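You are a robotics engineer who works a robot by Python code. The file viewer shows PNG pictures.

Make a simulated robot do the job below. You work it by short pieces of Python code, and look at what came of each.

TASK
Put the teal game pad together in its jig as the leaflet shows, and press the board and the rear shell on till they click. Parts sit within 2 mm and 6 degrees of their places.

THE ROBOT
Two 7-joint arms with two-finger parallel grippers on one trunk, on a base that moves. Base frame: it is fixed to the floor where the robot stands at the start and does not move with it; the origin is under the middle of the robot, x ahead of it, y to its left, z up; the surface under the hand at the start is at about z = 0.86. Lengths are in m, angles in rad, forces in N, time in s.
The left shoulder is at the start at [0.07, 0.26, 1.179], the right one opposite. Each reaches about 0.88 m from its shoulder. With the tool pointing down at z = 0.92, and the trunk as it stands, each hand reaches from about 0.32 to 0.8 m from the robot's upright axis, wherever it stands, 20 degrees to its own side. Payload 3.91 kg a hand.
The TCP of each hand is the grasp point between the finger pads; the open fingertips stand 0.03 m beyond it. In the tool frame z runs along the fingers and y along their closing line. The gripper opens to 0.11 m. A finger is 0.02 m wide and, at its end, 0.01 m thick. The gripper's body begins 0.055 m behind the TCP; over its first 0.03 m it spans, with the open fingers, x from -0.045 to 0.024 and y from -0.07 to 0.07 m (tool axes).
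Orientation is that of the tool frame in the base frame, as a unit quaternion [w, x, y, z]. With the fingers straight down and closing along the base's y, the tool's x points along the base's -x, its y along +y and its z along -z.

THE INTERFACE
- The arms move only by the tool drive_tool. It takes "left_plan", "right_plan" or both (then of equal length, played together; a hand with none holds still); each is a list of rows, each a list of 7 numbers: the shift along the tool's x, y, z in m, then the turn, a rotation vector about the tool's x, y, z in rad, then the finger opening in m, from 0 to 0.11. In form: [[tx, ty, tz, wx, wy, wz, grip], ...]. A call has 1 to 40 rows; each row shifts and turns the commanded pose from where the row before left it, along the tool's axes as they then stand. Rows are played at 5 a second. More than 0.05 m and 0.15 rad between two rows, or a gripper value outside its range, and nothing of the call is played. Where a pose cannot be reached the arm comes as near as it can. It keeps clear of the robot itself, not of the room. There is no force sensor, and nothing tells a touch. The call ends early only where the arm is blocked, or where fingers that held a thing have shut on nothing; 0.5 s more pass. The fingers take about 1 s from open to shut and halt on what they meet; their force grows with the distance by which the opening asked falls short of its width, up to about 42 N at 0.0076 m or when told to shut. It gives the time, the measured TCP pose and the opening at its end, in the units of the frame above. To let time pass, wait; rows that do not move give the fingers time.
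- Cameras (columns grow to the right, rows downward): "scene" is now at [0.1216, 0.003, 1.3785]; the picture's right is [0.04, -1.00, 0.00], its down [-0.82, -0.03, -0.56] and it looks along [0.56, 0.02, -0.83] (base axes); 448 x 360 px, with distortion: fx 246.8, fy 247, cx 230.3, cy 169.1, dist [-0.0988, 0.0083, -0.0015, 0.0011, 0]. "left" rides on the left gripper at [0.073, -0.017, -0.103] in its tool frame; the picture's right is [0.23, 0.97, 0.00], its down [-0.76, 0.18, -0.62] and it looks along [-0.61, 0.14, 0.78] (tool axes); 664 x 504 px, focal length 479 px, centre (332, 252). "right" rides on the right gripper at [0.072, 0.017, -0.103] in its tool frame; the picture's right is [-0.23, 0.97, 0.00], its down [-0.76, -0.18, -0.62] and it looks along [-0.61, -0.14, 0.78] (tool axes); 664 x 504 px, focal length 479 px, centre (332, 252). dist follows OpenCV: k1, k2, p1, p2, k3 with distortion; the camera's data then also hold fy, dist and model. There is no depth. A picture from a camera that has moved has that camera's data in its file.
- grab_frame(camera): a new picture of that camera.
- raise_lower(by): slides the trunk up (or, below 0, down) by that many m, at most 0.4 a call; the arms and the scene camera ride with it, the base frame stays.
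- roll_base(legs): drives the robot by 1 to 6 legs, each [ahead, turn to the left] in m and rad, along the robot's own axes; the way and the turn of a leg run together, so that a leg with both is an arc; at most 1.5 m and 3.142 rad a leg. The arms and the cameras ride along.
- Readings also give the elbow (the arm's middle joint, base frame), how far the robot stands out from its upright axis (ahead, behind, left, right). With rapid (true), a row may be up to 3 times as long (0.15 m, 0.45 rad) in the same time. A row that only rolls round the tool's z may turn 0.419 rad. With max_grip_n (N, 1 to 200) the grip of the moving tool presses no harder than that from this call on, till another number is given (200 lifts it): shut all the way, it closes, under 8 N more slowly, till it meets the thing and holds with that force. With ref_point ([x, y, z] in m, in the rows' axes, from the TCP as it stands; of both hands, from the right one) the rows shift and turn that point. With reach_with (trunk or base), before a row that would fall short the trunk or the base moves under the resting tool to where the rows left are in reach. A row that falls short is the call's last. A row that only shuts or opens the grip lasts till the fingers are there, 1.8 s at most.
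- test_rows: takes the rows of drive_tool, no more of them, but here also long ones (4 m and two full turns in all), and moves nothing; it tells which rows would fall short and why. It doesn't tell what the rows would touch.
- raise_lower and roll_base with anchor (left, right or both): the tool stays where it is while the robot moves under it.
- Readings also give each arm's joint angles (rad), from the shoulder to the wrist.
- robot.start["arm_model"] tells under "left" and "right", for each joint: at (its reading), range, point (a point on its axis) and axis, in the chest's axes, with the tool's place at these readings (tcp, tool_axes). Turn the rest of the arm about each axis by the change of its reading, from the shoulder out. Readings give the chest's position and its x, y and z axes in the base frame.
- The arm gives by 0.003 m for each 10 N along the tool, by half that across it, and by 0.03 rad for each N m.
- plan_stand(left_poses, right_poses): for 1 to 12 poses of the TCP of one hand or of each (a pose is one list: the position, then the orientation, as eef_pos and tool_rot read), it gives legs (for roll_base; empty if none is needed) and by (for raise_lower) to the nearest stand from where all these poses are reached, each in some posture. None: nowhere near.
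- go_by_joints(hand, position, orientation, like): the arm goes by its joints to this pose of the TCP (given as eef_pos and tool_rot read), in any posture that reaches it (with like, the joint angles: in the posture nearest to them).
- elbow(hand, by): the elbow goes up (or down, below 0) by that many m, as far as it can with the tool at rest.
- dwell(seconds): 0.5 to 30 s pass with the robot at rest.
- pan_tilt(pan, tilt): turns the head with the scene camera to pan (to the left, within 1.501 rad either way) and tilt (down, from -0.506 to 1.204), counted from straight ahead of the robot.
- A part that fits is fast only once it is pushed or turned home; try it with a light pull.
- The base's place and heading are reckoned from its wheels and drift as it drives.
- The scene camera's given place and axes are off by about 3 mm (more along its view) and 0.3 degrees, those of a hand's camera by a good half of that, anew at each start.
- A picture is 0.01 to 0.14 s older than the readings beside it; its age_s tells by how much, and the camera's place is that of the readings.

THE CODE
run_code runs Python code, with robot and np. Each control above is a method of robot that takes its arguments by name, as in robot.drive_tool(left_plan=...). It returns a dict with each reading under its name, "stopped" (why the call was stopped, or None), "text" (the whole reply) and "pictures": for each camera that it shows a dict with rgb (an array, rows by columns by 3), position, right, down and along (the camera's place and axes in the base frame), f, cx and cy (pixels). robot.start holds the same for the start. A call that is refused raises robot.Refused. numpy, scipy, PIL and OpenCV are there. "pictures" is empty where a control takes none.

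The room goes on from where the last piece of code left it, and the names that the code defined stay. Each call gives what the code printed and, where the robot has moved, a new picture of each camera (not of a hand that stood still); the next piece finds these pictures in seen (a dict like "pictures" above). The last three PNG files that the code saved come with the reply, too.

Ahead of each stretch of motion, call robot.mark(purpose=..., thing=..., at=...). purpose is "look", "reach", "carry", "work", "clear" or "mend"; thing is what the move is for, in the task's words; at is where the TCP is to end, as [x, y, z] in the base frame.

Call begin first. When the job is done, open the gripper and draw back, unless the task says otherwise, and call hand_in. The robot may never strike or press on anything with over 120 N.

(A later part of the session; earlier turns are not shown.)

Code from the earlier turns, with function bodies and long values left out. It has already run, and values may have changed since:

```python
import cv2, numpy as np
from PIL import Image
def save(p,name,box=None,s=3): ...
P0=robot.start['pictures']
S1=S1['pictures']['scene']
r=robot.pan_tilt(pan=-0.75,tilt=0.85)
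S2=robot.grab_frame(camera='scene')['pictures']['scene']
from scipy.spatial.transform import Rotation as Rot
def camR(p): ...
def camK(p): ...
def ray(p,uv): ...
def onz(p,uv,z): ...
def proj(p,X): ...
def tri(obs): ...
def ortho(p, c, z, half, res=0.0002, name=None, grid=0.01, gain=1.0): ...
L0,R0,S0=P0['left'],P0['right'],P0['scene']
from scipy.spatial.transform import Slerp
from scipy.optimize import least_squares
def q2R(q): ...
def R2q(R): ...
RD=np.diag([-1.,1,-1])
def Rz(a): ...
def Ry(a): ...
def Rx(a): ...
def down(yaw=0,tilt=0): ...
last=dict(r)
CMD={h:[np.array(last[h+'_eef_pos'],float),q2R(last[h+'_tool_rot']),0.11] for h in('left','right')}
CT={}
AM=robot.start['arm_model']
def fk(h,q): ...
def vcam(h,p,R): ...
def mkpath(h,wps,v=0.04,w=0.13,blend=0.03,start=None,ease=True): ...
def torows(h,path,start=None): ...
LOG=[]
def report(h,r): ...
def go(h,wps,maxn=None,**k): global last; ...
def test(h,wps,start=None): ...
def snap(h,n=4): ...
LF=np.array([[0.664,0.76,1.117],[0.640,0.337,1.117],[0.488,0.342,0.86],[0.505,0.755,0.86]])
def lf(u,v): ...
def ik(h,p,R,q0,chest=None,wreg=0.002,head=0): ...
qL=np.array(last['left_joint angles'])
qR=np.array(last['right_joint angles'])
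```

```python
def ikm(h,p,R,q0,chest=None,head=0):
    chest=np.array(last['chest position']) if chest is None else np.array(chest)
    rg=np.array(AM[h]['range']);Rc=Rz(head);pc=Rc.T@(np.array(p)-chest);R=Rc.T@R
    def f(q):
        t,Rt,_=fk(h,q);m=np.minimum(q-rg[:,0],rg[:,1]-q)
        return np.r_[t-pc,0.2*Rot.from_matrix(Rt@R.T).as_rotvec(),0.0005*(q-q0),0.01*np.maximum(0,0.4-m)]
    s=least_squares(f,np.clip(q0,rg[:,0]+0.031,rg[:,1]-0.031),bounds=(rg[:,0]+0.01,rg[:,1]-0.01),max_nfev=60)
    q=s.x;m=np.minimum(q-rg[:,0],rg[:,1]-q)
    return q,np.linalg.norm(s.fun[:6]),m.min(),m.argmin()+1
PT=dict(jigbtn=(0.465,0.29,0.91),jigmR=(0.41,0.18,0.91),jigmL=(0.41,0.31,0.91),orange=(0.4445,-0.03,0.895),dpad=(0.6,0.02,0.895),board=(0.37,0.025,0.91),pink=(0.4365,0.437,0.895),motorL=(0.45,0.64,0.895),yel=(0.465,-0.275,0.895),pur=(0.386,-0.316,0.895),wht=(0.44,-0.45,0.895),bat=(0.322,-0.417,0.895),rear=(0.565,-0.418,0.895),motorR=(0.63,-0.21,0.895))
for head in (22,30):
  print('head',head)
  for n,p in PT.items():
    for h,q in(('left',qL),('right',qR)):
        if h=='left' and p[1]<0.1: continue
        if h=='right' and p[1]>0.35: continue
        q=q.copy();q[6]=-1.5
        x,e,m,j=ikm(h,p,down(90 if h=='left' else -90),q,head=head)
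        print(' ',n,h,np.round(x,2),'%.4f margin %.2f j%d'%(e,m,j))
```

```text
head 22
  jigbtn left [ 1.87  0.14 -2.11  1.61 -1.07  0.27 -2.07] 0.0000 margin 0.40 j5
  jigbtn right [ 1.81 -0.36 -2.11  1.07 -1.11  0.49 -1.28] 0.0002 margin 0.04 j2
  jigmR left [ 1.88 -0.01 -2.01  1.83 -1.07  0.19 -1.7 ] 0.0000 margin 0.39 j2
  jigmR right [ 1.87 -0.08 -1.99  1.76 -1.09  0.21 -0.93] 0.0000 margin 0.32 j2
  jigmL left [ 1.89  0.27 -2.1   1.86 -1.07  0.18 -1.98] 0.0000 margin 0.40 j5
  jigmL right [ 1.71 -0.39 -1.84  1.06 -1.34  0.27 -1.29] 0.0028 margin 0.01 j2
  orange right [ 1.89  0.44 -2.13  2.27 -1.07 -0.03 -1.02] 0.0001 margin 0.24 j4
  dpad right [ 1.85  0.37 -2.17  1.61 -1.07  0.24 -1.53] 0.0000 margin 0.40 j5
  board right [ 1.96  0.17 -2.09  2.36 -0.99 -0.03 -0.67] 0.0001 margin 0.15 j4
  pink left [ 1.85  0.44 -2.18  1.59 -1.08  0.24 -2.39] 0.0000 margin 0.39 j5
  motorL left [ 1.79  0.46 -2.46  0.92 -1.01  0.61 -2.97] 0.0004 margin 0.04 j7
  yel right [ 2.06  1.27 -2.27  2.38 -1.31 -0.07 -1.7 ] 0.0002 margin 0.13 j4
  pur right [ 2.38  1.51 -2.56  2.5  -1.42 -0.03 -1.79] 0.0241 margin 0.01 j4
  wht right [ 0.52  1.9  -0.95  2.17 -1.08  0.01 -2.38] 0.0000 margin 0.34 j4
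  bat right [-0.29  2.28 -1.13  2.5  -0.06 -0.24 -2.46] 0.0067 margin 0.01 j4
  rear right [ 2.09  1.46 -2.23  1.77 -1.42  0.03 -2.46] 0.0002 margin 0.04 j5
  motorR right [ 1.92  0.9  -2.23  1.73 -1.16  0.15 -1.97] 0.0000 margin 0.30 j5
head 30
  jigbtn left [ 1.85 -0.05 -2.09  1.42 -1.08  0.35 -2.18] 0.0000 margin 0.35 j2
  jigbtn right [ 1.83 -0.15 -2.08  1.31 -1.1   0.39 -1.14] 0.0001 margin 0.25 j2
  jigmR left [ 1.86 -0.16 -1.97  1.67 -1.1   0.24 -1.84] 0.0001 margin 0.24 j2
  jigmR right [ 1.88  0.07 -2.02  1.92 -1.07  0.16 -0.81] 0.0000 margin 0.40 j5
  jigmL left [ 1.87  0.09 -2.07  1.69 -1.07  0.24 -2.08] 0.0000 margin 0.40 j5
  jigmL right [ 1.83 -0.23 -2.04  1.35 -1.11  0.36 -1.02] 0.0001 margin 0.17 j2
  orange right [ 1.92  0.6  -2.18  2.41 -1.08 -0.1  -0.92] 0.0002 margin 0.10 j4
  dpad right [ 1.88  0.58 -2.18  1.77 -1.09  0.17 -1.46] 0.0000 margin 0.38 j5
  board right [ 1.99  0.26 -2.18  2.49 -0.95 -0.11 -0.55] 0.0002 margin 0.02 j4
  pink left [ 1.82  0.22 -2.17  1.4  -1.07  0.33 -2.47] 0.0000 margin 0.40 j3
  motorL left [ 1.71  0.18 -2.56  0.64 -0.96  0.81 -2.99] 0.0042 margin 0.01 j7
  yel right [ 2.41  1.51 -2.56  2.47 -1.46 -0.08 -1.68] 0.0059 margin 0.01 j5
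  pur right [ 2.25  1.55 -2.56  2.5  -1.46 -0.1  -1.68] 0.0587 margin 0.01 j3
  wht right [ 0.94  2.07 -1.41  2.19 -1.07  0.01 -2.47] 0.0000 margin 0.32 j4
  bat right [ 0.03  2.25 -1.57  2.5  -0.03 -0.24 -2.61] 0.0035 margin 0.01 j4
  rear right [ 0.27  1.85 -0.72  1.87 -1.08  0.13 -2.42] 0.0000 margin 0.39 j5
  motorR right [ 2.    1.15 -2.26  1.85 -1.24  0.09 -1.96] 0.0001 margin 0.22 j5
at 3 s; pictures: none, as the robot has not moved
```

```python
import time
seqR=['jigbtn','jigmR','board','orange','dpad','motorR','yel','pur','bat','wht','rear']
seqL=['jigmL','jigbtn','jigdpad','pink','motorL']
PT['jigdpad']=(0.455,0.19,0.91)
t0=time.time()
for head in (23,26,29):
  for dz in (0,0.08,0.16,0.23):
    out=[]
    for h,seq,q in(('right',seqR,np.array([1.81,-0.2,-2.0,1.2,-1.1,0.4,-1.2])),('left',seqL,np.array([1.87,0.14,-2.11,1.61,-1.07,0.27,-1.]))):
      for n in seq:
        q,e,m,j=ikm(h,PT[n],down(150 if h=='left' else -150),q,chest=(0,0,1.1783+dz),head=head)
        out.append('%s:%.2f/j%d%s'%(n,m,j,'' if e<0.001 else '!%.3f'%e))
    print(head,dz,' '.join(out))
print(time.time()-t0)
```

```text
23 0 jigbtn:0.07/j2 jigmR:0.34/j2 board:0.14/j4 orange:0.22/j4 dpad:0.40/j3 motorR:0.30/j5 yel:0.12/j4 pur:0.01/j4!0.026 bat:0.01/j4!0.006 wht:0.32/j4 rear:0.40/j2 jigmL:0.41/j5 jigbtn:0.41/j5 jigdpad:0.34/j2 pink:0.39/j5 motorL:0.28/j5
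23 0.08 jigbtn:0.05/j2 jigmR:0.33/j2 board:0.24/j4 orange:0.34/j4 dpad:0.40/j3 motorR:0.40/j5 yel:0.25/j4 pur:0.04/j4 bat:0.09/j4 wht:0.43/j5 rear:0.30/j5 jigmL:0.40/j3 jigbtn:0.40/j3 jigdpad:0.32/j2 pink:0.40/j3 motorL:0.34/j5
23 0.16 jigbtn:0.01/j2!0.002 jigmR:0.32/j2 board:0.40/j5 orange:0.40/j3 dpad:0.40/j3 motorR:0.40/j3 yel:0.40/j3 pur:0.24/j4 bat:0.28/j4 wht:0.56/j3 rear:0.52/j5 jigmL:0.40/j3 jigbtn:0.40/j3 jigdpad:0.31/j2 pink:0.40/j3 motorL:0.13/j3
23 0.23 jigbtn:0.04/j2 jigmR:0.21/j2 board:0.10/j6 orange:0.13/j6 dpad:0.32/j6 motorR:0.23/j6 yel:0.01/j5!0.027 pur:0.01/j5!0.047 bat:0.26/j1 wht:0.40/j5 rear:0.39/j5 jigmL:0.40/j3 jigbtn:0.40/j3 jigdpad:0.29/j2 pink:0.46/j3 motorL:0.01/j3!0.013
26 0 jigbtn:0.15/j2 jigmR:0.40/j2 board:0.09/j4 orange:0.17/j4 dpad:0.39/j5 motorR:0.27/j5 yel:0.07/j5 pur:0.01/j4!0.020 bat:0.01/j4!0.006 wht:0.32/j4 rear:0.40/j2 jigmL:0.41/j5 jigbtn:0.41/j5 jigdpad:0.28/j2 pink:0.39/j5 motorL:0.25/j3
26 0.08 jigbtn:0.13/j2 jigmR:0.38/j2 board:0.20/j4 orange:0.29/j4 dpad:0.40/j3 motorR:0.39/j5 yel:0.22/j4 pur:0.02/j4 bat:0.10/j4 wht:0.43/j4 rear:0.27/j5 jigmL:0.40/j3 jigbtn:0.40/j3 jigdpad:0.26/j2 pink:0.40/j3 motorL:0.21/j3
26 0.16 jigbtn:0.09/j2 jigmR:0.37/j2 board:0.37/j4 orange:0.40/j3 dpad:0.40/j3 motorR:0.40/j3 yel:0.39/j4 pur:0.23/j4 bat:0.28/j4 wht:0.58/j4 rear:0.54/j5 jigmL:0.40/j3 jigbtn:0.40/j2 jigdpad:0.25/j2 pink:0.40/j3 motorL:0.01/j3!0.005
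26 0.23 jigbtn:0.01/j2!0.002 jigmR:0.37/j2 board:0.41/j5 orange:0.40/j3 dpad:0.40/j3 motorR:0.40/j3 yel:0.40/j3 pur:0.40/j3 bat:0.40/j3 wht:0.55/j3 rear:0.62/j3 jigmL:0.40/j3 jigbtn:0.38/j2 jigdpad:0.22/j2 pink:0.48/j3 motorL:0.01/j3!0.022
29 0 jigbtn:0.23/j2 jigmR:0.40/j5 board:0.04/j4 orange:0.12/j4 dpad:0.38/j5 motorR:0.24/j5 yel:0.01/j5!0.001 pur:0.01/j4!0.023 bat:0.01/j4!0.004 wht:0.31/j4 rear:0.49/j2 jigmL:0.41/j5 jigbtn:0.37/j2 jigdpad:0.21/j2 pink:0.40/j3 motorL:0.08/j3
29 0.08 jigbtn:0.21/j2 jigmR:0.40/j5 board:0.15/j4 orange:0.24/j4 dpad:0.40/j3 motorR:0.37/j5 yel:0.19/j4 pur:0.01/j4 bat:0.11/j4 wht:0.42/j4 rear:0.39/j5 jigmL:0.40/j3 jigbtn:0.36/j2 jigdpad:0.19/j2 pink:0.40/j3 motorL:0.01/j3!0.002
29 0.16 jigbtn:0.18/j2 jigmR:0.40/j5 board:0.33/j4 orange:0.40/j3 dpad:0.40/j3 motorR:0.40/j3 yel:0.37/j4 pur:0.22/j4 bat:0.28/j4 wht:0.58/j4 rear:0.58/j5 jigmL:0.40/j3 jigbtn:0.34/j2 jigdpad:0.18/j2 pink:0.40/j3 motorL:0.01/j3!0.014
29 0.23 jigbtn:0.11/j2 jigmR:0.40/j5 board:0.42/j5 orange:0.40/j3 dpad:0.40/j3 motorR:0.40/j3 yel:0.40/j3 pur:0.40/j3 bat:0.40/j3 wht:0.57/j3 rear:0.66/j3 jigmL:0.40/j3 jigbtn:0.30/j2 jigdpad:0.15/j2 pink:0.49/j3 motorL:0.01/j3!0.030
4.05724835395813
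at 3 s; pictures: none, as the robot has not moved
```

```python
robot.mark(purpose="reach", thing="stand from which the jig and the parts are in reach", at=[0.268,0.279,1.281])
r=robot.raise_lower(by=0.14)
r=robot.roll_base(legs=[[0,0.475]])
r=robot.pan_tilt(pan=0.0,tilt=0.97)
last=r;print(r['text'])
def sync(h): CMD[h]=[np.array(last[h+'_eef_pos'],float),q2R(last[h+'_tool_rot']),CMD[h][2]]
sync('left');sync('right')
L1=snap('left');R1=snap('right');S3=snap('scene')
save(L1,'l.png',s=2);save(R1,'r.png',s=2);save(S3,'s.png',s=3)
```

```text
t: 9.5
left_eef_pos: [0.2653, 0.2815, 1.2817]
left_tool_rot: [0.0, -0.241, 0.971, 0.0]
left_gripper_width: 0.1101
left_joint angles: [2.318, 0.389, -1.628, 2.236, -1.285, 0.677, -2.784]
left_elbow: [0.1226, 0.4883, 1.5656]
right_eef_pos: [0.3118, 0.0534, 1.3152]
right_tool_rot: [0.0, -0.241, 0.971, 0.0]
right_gripper_width: 0.1101
right_joint angles: [2.225, 0.29, -1.215, 2.32, -1.461, 0.813, -2.519]
right_elbow: [0.4753, -0.1357, 1.5542]
trunk travel left (down, up): [-0.829, 0.111]
robot x, y, heading: [-0.0001, 0.0009, 0.482]
stands out: [0.441, 0.284, 0.438, 0.418]
chest position: [0.0, -0.0004, 1.3186]
chest axes: [[0.8846, 0.4663, -0.0002], [-0.4663, 0.8846, 0.0001], [0.0002, 0.0, 1.0]]
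head pan, tilt: [0.0, 0.97]
at 9 s; pictures: scene, right, left, l.png, r.png, s.png
```

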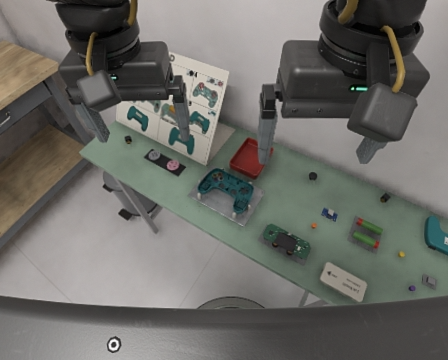

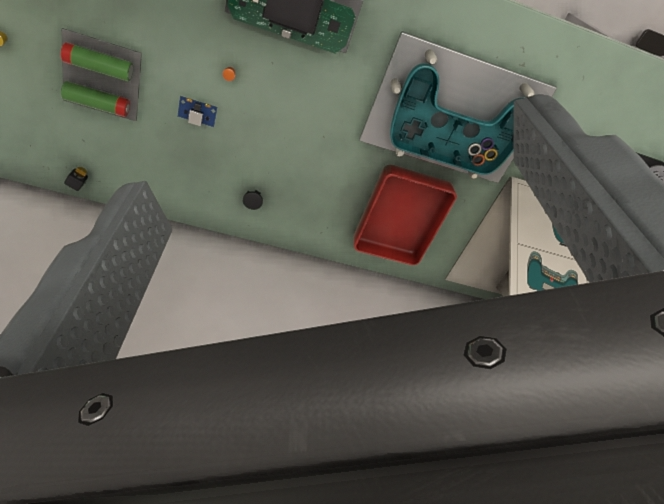

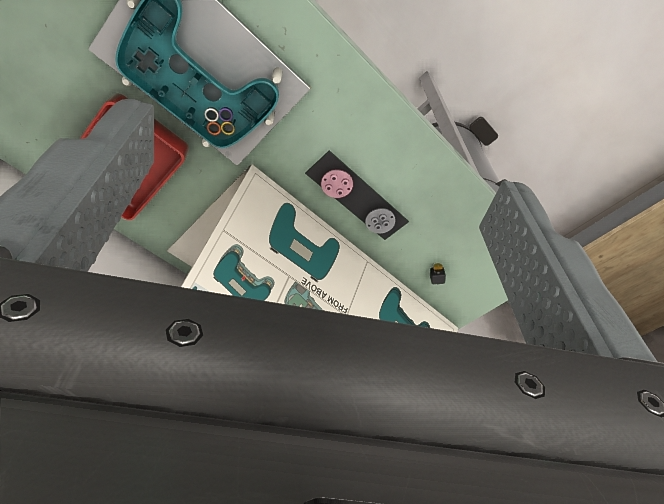

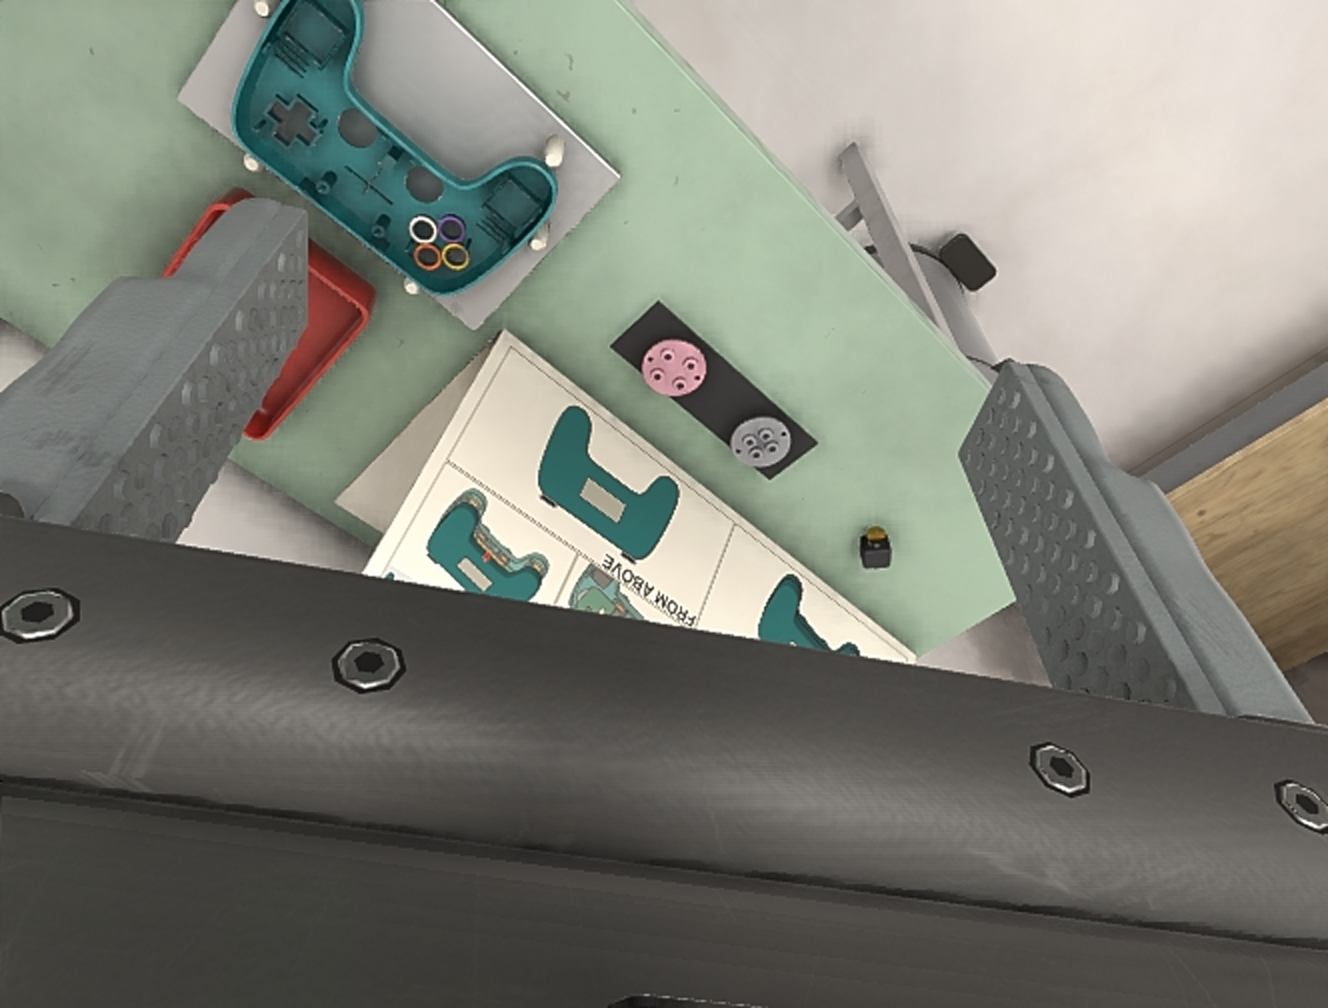

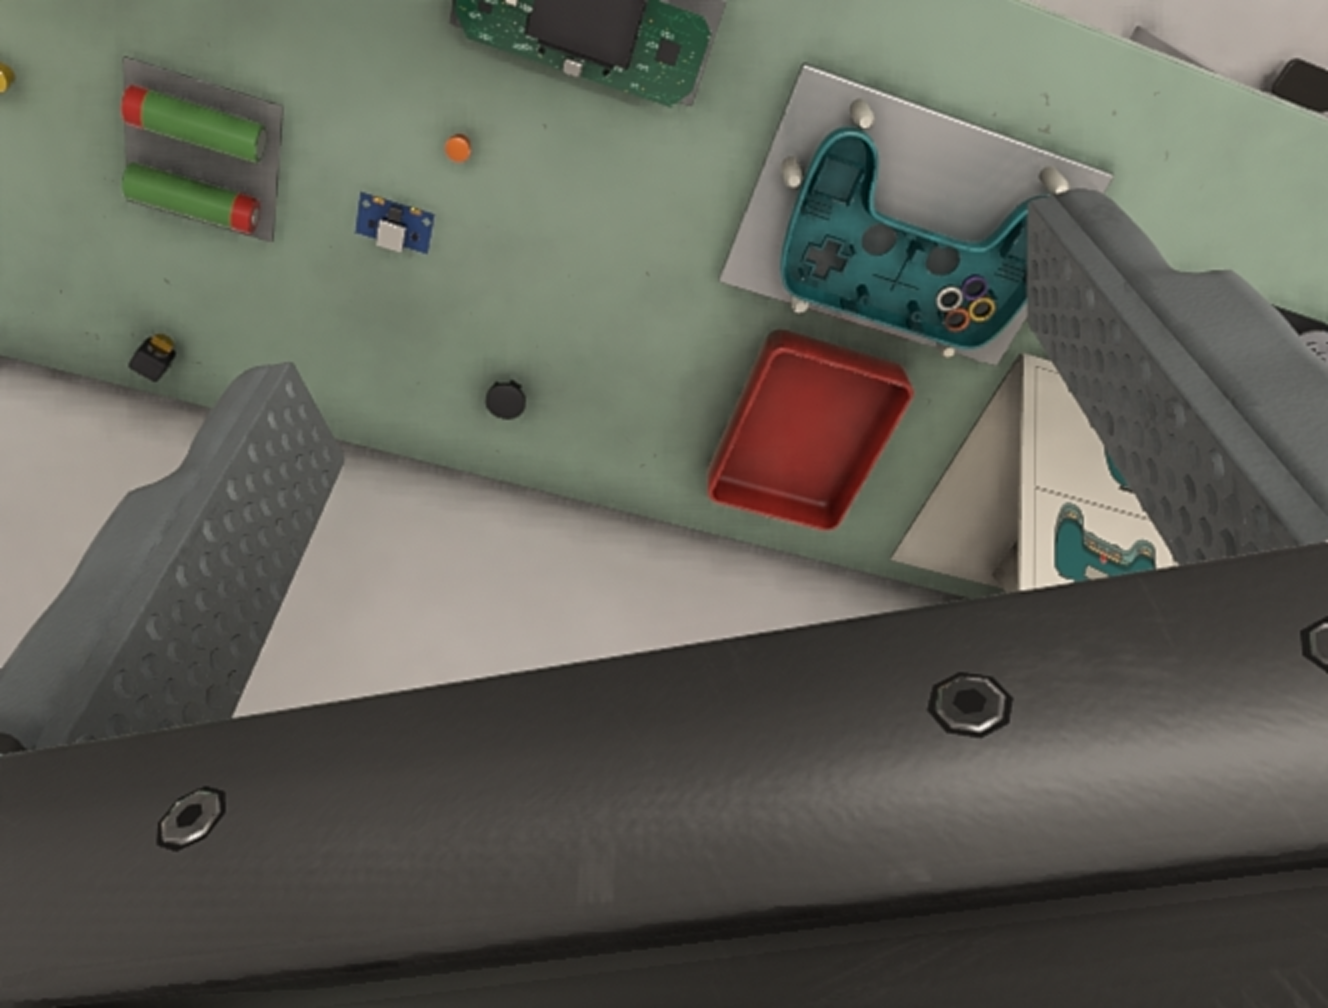

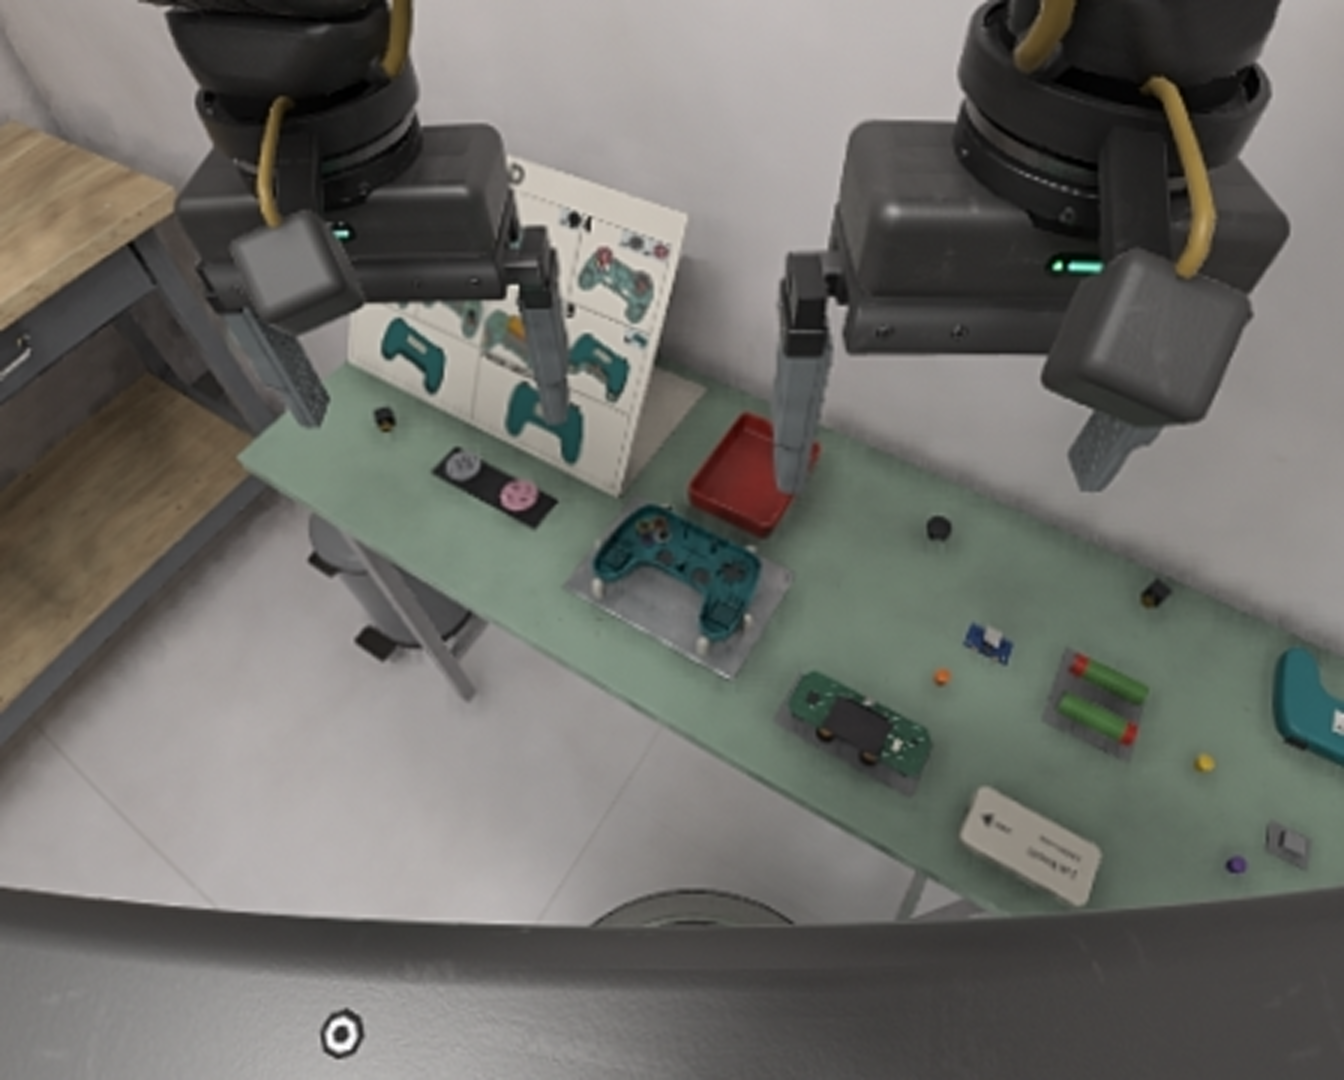

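```python
from scipy.ndimage import distance_transform_edt, map_coordinates
from scipy.optimize import minimize
HEAD=np.degrees(np.arctan2(0.4663,0.8846))
VIS={'left':[(0,0),(664,0),(664,360),(610,270),(555,230),(520,180),(497,182),(480,228),(515,338),(85,268),(155,165),(155,100),(120,98),(65,138),(0,200)],
     'right':[(0,0),(664,0),(664,175),(610,135),(545,95),(513,100),(513,163),(588,280),(117,358),(172,230),(146,181),(125,185),(63,245),(0,340)]}
SD={}
for h in VIS:
    m=np.zeros((1504,1664),np.uint8);cv2.fillPoly(m,[np.array(VIS[h])+500],1)
    SD[h]=distance_transform_edt(m)-distance_transform_edt(1-m)
def sd(h,uv): uv=np.atleast_2d(uv);return map_coordinates(SD[h],[uv[:,1]+500,uv[:,0]+500],order=1,mode='nearest')
def fkw(h,q):
    t,R,pts=fk(h,q);Rc=Rz(HEAD);c=np.array(last['chest position']);return c+Rc@t,Rc@R,[c+Rc@x for x in pts]
nL=np.cross(LF[3]-LF[0],LF[1]-LF[0]);nL/=np.linalg.norm(nL);print(nL)
rg=np.array(AM['left']['range']);qL=np.array(last['left_joint angles'])
def search(u0,u1):
  grid=np.array([lf(u,v) for u in np.linspace(u0,u1,7) for v in np.linspace(.14,.68,4)])
  def cost(q):
    p,R,pts=fkw('left',q);c=vcam('left',p,R)
    if ((grid-c['position'])@c['along']).min()<0.05: return 1e3
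    uv=proj(c,grid);s=sd('left',uv)
    cor=proj(c,[lf(u0,.14),lf(u1,.14),lf(u1,.68),lf(u0,.68)]);L=np.linalg.norm(cor-np.roll(cor,1,0),axis=1)/np.array([.162,.42*(u1-u0)]*2)/1000
    tips=np.array([p+R@[0,s_*0.06,0.03] for s_ in(-1,1)]);cl=((tips-LF[0])@nL).min()
    return (1/L**2).mean()*3+0.002*(np.maximum(0,5-s)**2).mean()+0.01*((q-qL)**2).sum()+1000*max(0,0.08-cl)**2
  best=[]
  for q7 in(-2.8,-2,-1,0):
    q0,e=ik('left',(0.38,0.5,1.14),down(40+ (q7+2.8)*57),qL,head=HEAD);q0[5]-=0.0
    s=minimize(cost,q0,bounds=list(zip(rg[:,0]+0.2,rg[:,1]-0.2)),method='L-BFGS-B',options=dict(maxiter=80))
    p,R,pts=fkw('left',s.x);c=vcam('left',p,R)
    print(round(s.fun,2),np.round(s.x,2),p,'z',R[:,2],'x',R[:,0],np.round(proj(c,[lf(u0,.14),lf(u1,.14),lf(u1,.68),lf(u0,.68)])).tolist());best.append((s.fun,s.x,p,R))
  return best
B1=search(0.02,0.98);B2=search(0.27,0.98)
```

```text
[-0.8498  0.0482  0.5248]
2.2 [ 1.66  0.17 -2.37  2.05 -1.21 -1.31 -2.8 ] [0.424  0.4051 1.0107] z [ 0.804   0.3648 -0.4695] x [-0.4639 -0.1091 -0.8791] [[523.0, 274.0], [76.0, 285.0], [94.0, -4.0], [637.0, 136.0]]
3.13 [ 1.85 -0.07 -2.35  1.94 -1.27 -1.13 -1.5 ] [0.501  0.3467 1.092 ] z [ 0.8605  0.3531 -0.3674] x [ 0.1658 -0.8758 -0.4533] [[333.0, 330.0], [232.0, -3.0], [680.0, -29.0], [483.0, 337.0]]
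1000.0 [ 1.94  0.52 -1.94  1.57 -1.27  0.32 -1.69] [0.408  0.4828 1.142 ] z [ 0.1029 -0.0633 -0.9927] x [ 0.7631 -0.6351  0.1196] [[-926.0, -158.0], [610.0, -2233.0], [475.0, -356.0], [-172.0, 52.0]]
1000.0 [ 1.92  0.53 -1.89  1.56 -1.27  0.3  -0.71] [0.4176 0.4773 1.1436] z [ 0.1384 -0.0838 -0.9868] x [0.9501 0.2925 0.1084] [[3582.0, 7628.0], [1024.0, -258.0], [568.0, -22.0], [-369.0, -892.0]]
2.83 [ 2.32  0.66 -2.23  2.2  -0.37 -0.31 -2.8 ] [0.4346 0.3647 1.2793] z [ 0.8146 -0.203  -0.5433] x [-0.4249 -0.8465 -0.3208] [[482.0, 347.0], [434.0, 31.0], [672.0, -42.0], [654.0, 308.0]]
2.36 [ 1.75  0.86 -1.75  2.25 -0.51 -0.72 -2.55] [0.4366 0.4075 1.2157] z [ 0.915  -0.049  -0.4004] x [-0.0099 -0.995   0.099 ] [[297.0, 304.0], [443.0, -39.0], [681.0, 60.0], [455.0, 355.0]]
1000.0 [ 1.94  0.52 -1.94  1.57 -1.27  0.32 -1.69] [0.408  0.4828 1.142 ] z [ 0.1029 -0.0633 -0.9927] x [ 0.7631 -0.6351  0.1196] [[-748.0, -398.0], [610.0, -2233.0], [475.0, -356.0], [-42.0, -30.0]]
1000.0 [ 1.92  0.53 -1.89  1.56 -1.27  0.3  -0.71] [0.4176 0.4773 1.1436] z [ 0.1384 -0.0838 -0.9868] x [0.9501 0.2925 0.1084] [[-663.0, -5463.0], [1024.0, -258.0], [568.0, -22.0], [39.0, -513.0]]
at 9 s; pictures: none, as the robot has not moved
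```

```python
def search2(u0,u1,n=14):
  grid=np.array([lf(u,v) for u in np.linspace(u0,u1,7) for v in np.linspace(.16,.68,4)]);rs=np.random.RandomState(0)
  def cost(q):
    p,R,pts=fkw('left',q);c=vcam('left',p,R)
    if ((grid-c['position'])@c['along']).min()<0.05: return 1e3
    uv=proj(c,grid);s=sd('left',uv)
    cor=proj(c,[lf(u0,.16),lf(u1,.16),lf(u1,.68),lf(u0,.68)]);L=np.linalg.norm(cor-np.roll(cor,1,0),axis=1)/np.array([.156,.42*(u1-u0)]*2)/1000
    tips=np.array([p+R@[0,s_*0.06,0.03] for s_ in(-1,1)]);cl=((tips-LF[0])@nL).min()
    return (1/L**2).mean()*3+0.002*(np.maximum(0,-s)**2).mean()+0.01*((q-qL)**2).sum()+1000*max(0,0.07-cl)**2+1000*max(0,0.96-tips[:,2].min())**2
  best=[];ctr=lf((u0+u1)/2,.42)
  for roll in np.arange(0,360,45):
    d=-nL;up=np.array([0,0,1.]);rt=np.cross(d,up);rt/=np.linalg.norm(rt);Rc=np.stack([rt,np.cross(d,rt),d],1)@Rz(roll)@Rx(-12)
    R=Rc@CT['left'][1].T;p=ctr+0.33*nL-R@CT['left'][0]
    q0,e=min([ik('left',p,R,np.r_[qL[:6],q7],head=HEAD) for q7 in(-2.5,0)],key=lambda a:a[1])
    s=minimize(cost,np.clip(q0,rg[:,0]+0.2,rg[:,1]-0.2),bounds=list(zip(rg[:,0]+0.2,rg[:,1]-0.2)),method='SLSQP',options=dict(maxiter=150))
    p,R,pts=fkw('left',s.x);c=vcam('left',p,R)
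    print(roll,round(s.fun,2),np.round(s.x,2),p,'z',R[:,2],'x',R[:,0],np.round(proj(c,[lf(u0,.16),lf(u1,.16),lf(u1,.68),lf(u0,.68)])).tolist());best.append((s.fun,s.x,p,R))
  return best
B2=search2(0.28,0.97)
```

```text
0 0.99 [ 1.03  0.9  -1.52  1.88  0.29 -0.51 -2.23] [0.469  0.499  1.0809] z [ 0.9805  0.0462 -0.191 ] x [ 0.1964 -0.2667  0.9436] [[72.0, 4.0], [677.0, -6.0], [615.0, 307.0], [123.0, 287.0]]
45 1.01 [ 0.55  0.79 -1.02  1.5   0.36  0.24 -2.4 ] [0.4495 0.5477 1.0285] z [ 0.9847 -0.1007  0.1424] x [-0.1608 -0.2084  0.9647] [[124.0, -4.0], [661.0, -5.0], [672.0, 277.0], [139.0, 294.0]]
90 1.97 [ 0.97  0.57 -1.11  0.32  0.45  1.69 -2.8 ] [0.4063 0.653  1.0785] z [ 0.6859 -0.6893  0.2333] x [-0.7249 -0.6195  0.3012] [[277.0, 267.0], [465.0, -31.0], [671.0, 11.0], [482.0, 373.0]]
135 1.76 [ 1.74  0.28 -2.18  1.97 -0.64 -1.19 -2.36] [0.5058 0.3651 1.085 ] z [ 0.876  0.268 -0.401] x [ 0.1186 -0.9255 -0.3596] [[299.0, 321.0], [230.0, -13.0], [671.0, -10.0], [482.0, 334.0]]
180 1.17 [ 1.76  0.42 -1.72  1.42 -1.24 -0.01  1.84] [0.5008 0.4589 1.1228] z [ 0.3325  0.0195 -0.9429] x [-0.9108  0.2659 -0.3157] [[675.0, 279.0], [134.0, 290.0], [129.0, -2.0], [658.0, -5.0]]
225 1.17 [ 1.75  0.41 -1.7   1.39 -1.27 -0.01  1.81] [0.5027 0.46   1.1236] z [ 0.322   0.0178 -0.9466] x [-0.9141  0.2663 -0.3059] [[676.0, 280.0], [131.0, 289.0], [127.0, -2.0], [656.0, -6.0]]
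270 1.2 [ 1.44  0.78 -1.46  1.41 -0.64  0.09 -1.67] [0.5254 0.5476 1.1251] z [ 0.7747 -0.2568 -0.5778] x [ 0.5728 -0.1019  0.8133] [[13.0, -3.0], [656.0, 66.0], [524.0, 271.0], [99.0, 288.0]]
315 1.02 [ 1.21  0.75 -1.62  1.95  0.09 -0.92 -2.04] [0.4957 0.4452 1.0903] z [ 0.9281  0.1678 -0.3323] x [ 0.3661 -0.2505  0.8962] [[-8.0, -9.0], [625.0, 12.0], [538.0, 333.0], [70.0, 266.0]]
at 9 s; pictures: none, as the robot has not moved
```

```python
def savg(p,name,box,s=5,g=1.3):
    im=p['rgb'][box[1]:box[3],box[0]:box[2]];im=(255*(im/255.)**(1/g)).astype(np.uint8)
    im=cv2.resize(im,None,fx=s,fy=s,interpolation=cv2.INTER_CUBIC);Image.fromarray(im).save(name);return im
savg(L0,'a.png',(335,10,575,210),s=6)
savg(L1,'b.png',(100,0,300,160),s=7)
savg(L1,'c.png',(300,140,460,300),s=7)
```

```text
at 9 s; pictures: a.png, b.png, c.png
```

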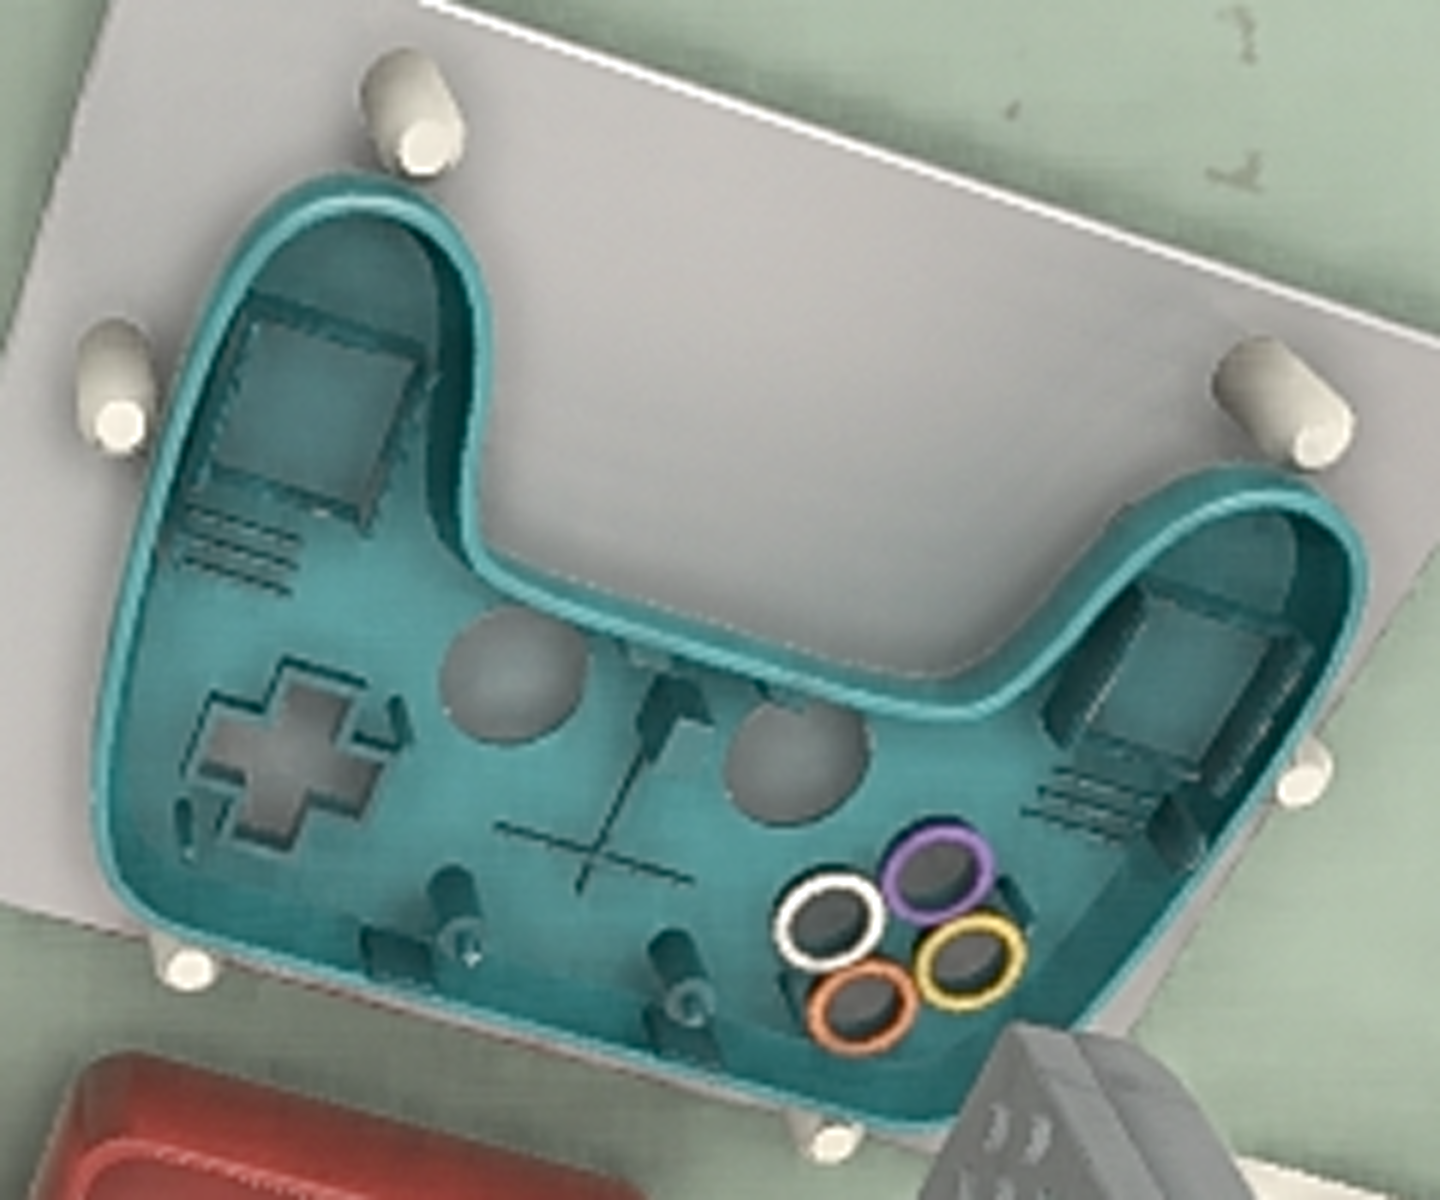

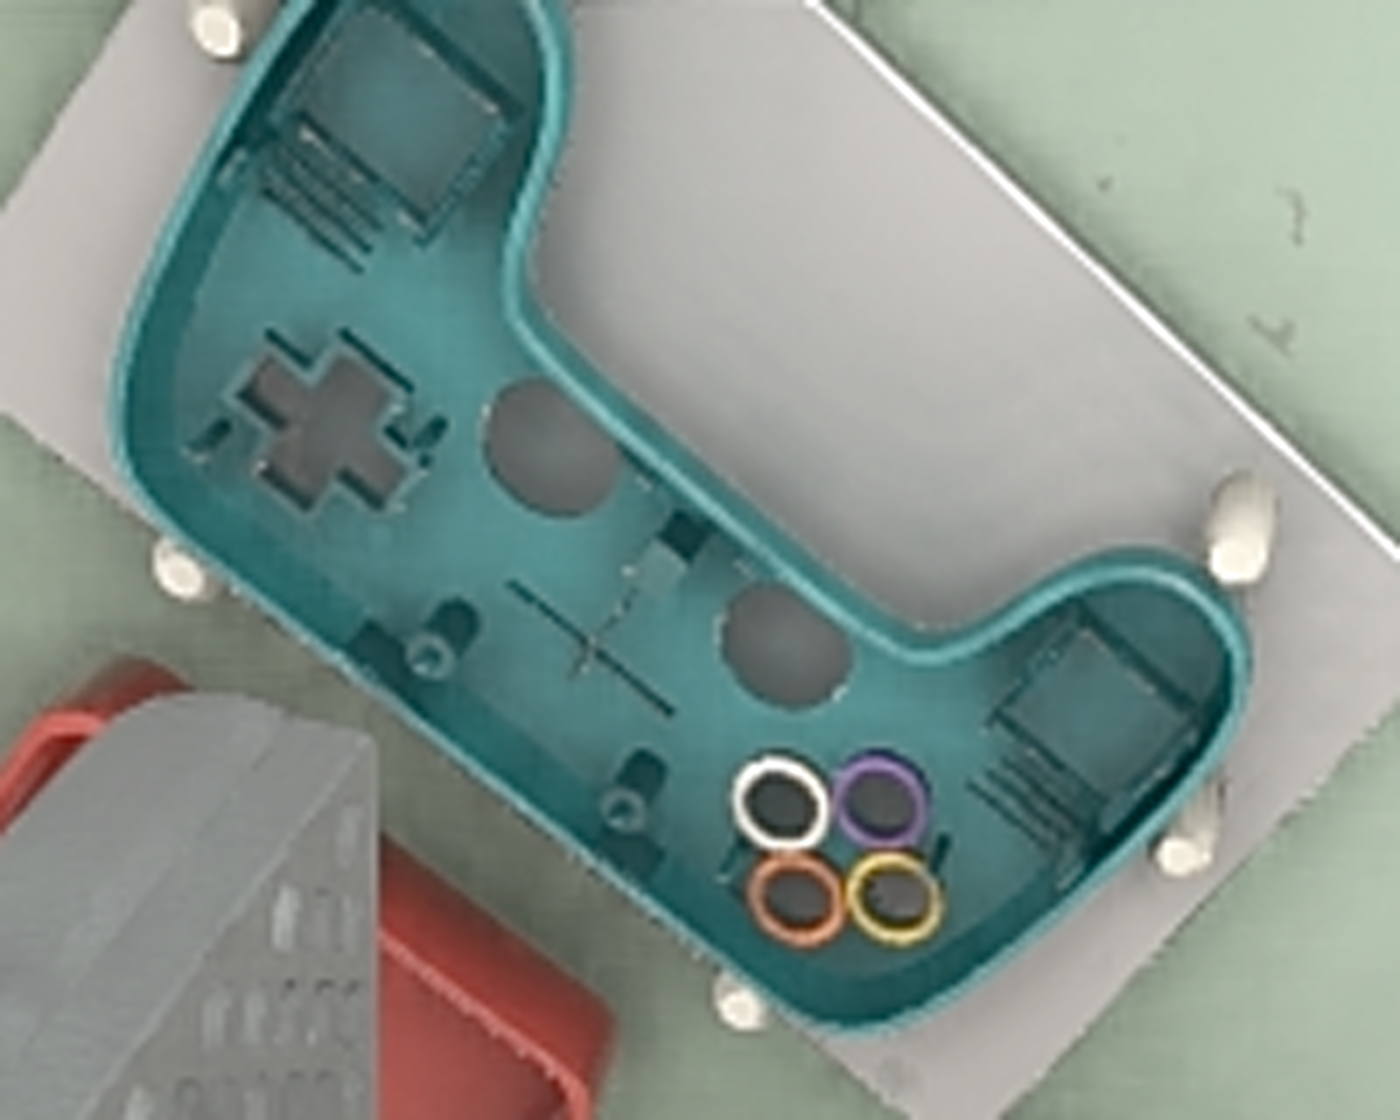

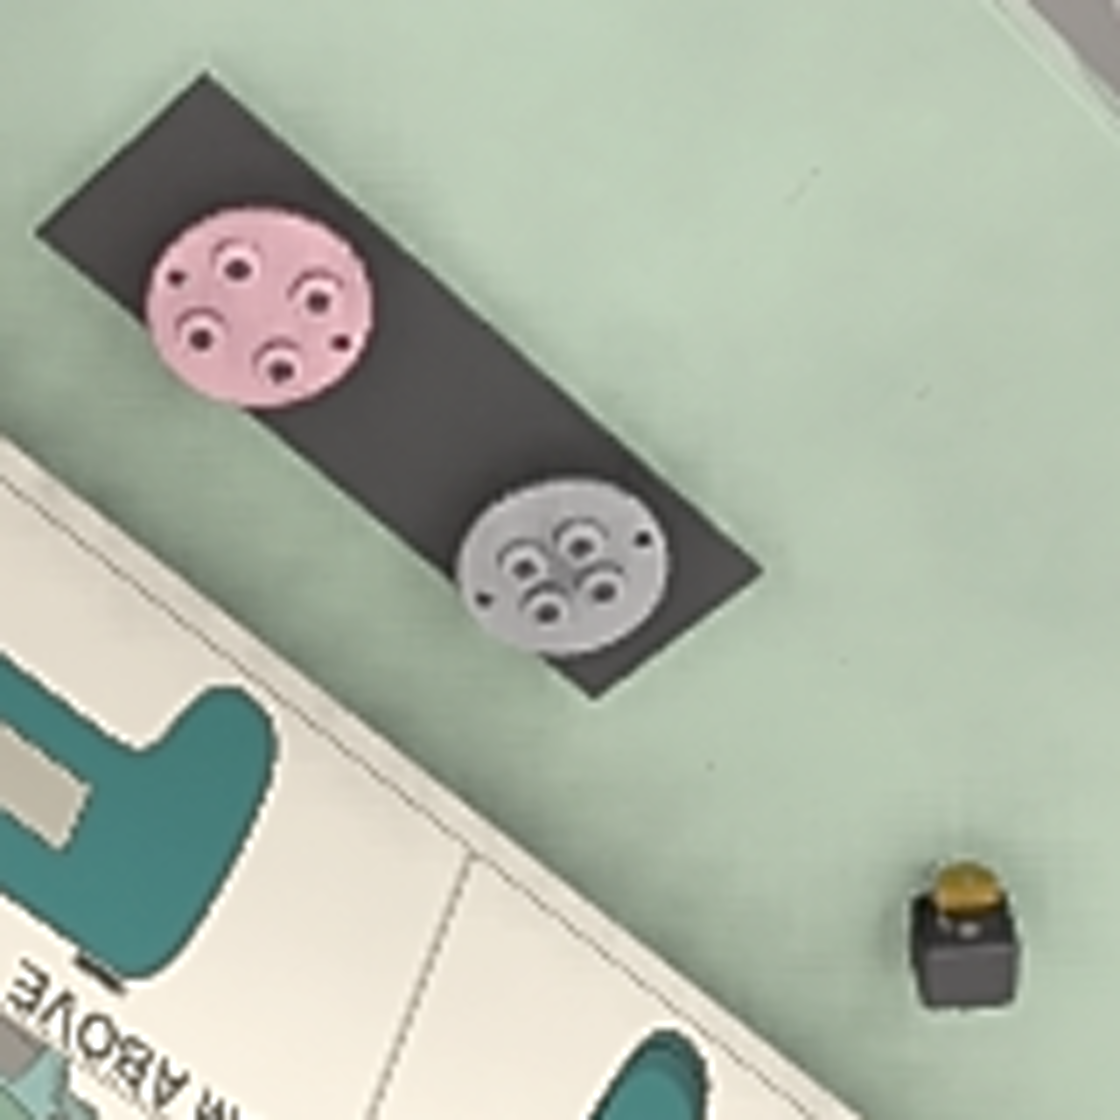

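```python
for i in (0,7):
    _,q,p,R=B2[i]
    print(np.degrees(np.linalg.norm(Rot.from_matrix(CMD['left'][1].T@R).as_rotvec())))
    test('left',[(p,R,None)])
    path=mkpath('left',[(p,R,None)]);qq=qL.copy()
    for pp,RR,g in path[::3]:
        qq,e=ik('left',pp,RR,qq,head=HEAD);print(np.round(qq,2),round(e,4),pp,RR[:,2])
for n,a,b in(('pink',(325.1,179.6),(348.7,189)),('grey',(369.1,225.6),(391.9,217))):
    A,B=onz(L1,a,0.868),onz(L1,b,0.868);print(n,(A+B)/2,np.linalg.norm(A-B),np.degrees(np.arctan2(*(B-A)[1::-1])))
```

```text
148.50737861077357
every row is in reach
[ 2.29  0.42 -1.63  2.23 -1.27  0.65 -2.76] 0.0 [0.2704 0.2869 1.2767] [ 0.0179 -0.0389 -0.9991]
[ 2.14  0.63 -1.65  2.22 -1.16  0.46 -2.61] 0.0 [0.3009 0.3196 1.2466] [ 0.1605 -0.2461 -0.9558]
[ 1.98  0.81 -1.66  2.2  -1.    0.27 -2.51] 0.0 [0.3315 0.3522 1.2164] [ 0.3473 -0.3874 -0.854 ]
[ 1.8   0.95 -1.67  2.17 -0.79  0.07 -2.43] 0.0 [0.3621 0.3848 1.1863] [ 0.5501 -0.4415 -0.7088]
[ 1.59  1.03 -1.66  2.12 -0.5  -0.11 -2.37] 0.0 [0.3926 0.4175 1.1562] [ 0.7389 -0.4005 -0.5419]
[ 1.36  1.04 -1.65  2.05 -0.17 -0.28 -2.31] 0.0 [0.4232 0.4501 1.1261] [ 0.8854 -0.2704 -0.3781]
[ 1.16  0.96 -1.61  1.95  0.17 -0.44 -2.25] 0.0 [0.4537 0.4827 1.096 ] [ 0.9677 -0.0707 -0.2421]
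150.95113201014303
every row is in reach
[ 2.3   0.41 -1.63  2.23 -1.27  0.65 -2.75] 0.0 [0.2708 0.2854 1.2771] [ 0.0185 -0.0326 -0.9993]
[ 2.16  0.57 -1.65  2.22 -1.18  0.45 -2.56] 0.0 [0.3037 0.3088 1.2498] [ 0.1597 -0.2023 -0.9662]
[ 2.02  0.71 -1.66  2.22 -1.06  0.23 -2.39] 0.0 [0.3366 0.3322 1.2225] [ 0.3378 -0.3122 -0.888 ]
[ 1.87  0.81 -1.66  2.21 -0.91 -0.01 -2.24] 0.0 [0.3695 0.3556 1.1951] [ 0.5276 -0.3467 -0.7755]
[ 1.7   0.87 -1.66  2.19 -0.72 -0.27 -2.13] 0.0 [0.4025 0.379  1.1678] [ 0.7027 -0.301  -0.6446]
[ 1.52  0.88 -1.65  2.14 -0.49 -0.53 -2.06] 0.0 [0.4354 0.4023 1.1404] [ 0.8386 -0.1816 -0.5136]
[ 1.34  0.83 -1.63  2.06 -0.2  -0.76 -2.03] 0.0 [0.4683 0.4257 1.1131] [ 0.9161 -0.0052 -0.4008]
[ 1.21  0.75 -1.63  1.95  0.09 -0.92 -2.04] 0.0 [0.4957 0.4452 1.0903] [ 0.9281  0.1678 -0.3323]
pink [0.4345 0.4379 0.868 ] 0.032213449056707734 106.48299448636944
grey [0.439  0.5178 0.868 ] 0.03209373647151673 156.3303982360339
at 9 s; pictures: scene
```

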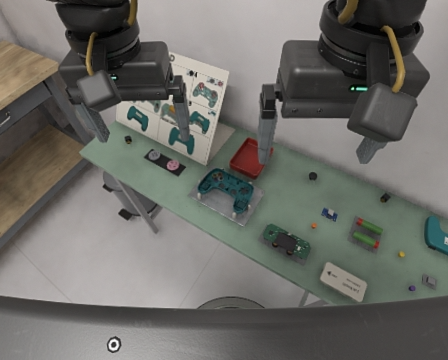

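```python
_,q,p,R=B2[0];p=p+0.012*nL
robot.mark(purpose="look", thing="leaflet", at=[float(x) for x in p])
r=go('left',[(p,R,None)],w=0.145)
L2=snap('left')
save(L2,'l.png',box=(0,0,664,340),s=2.5)
```

```text
left t 13.6 pos [0.4569 0.5026 1.0841] err mm [-1.9  3.  -3.1] rot err deg [-0.13  0.07  0.11] w 0.1101 q [1.08, 0.937, -1.602, 1.918, 0.323, -0.515, -2.215] chest z 1.3189 stopped None
at 14 s; pictures: scene, left, l.png
```

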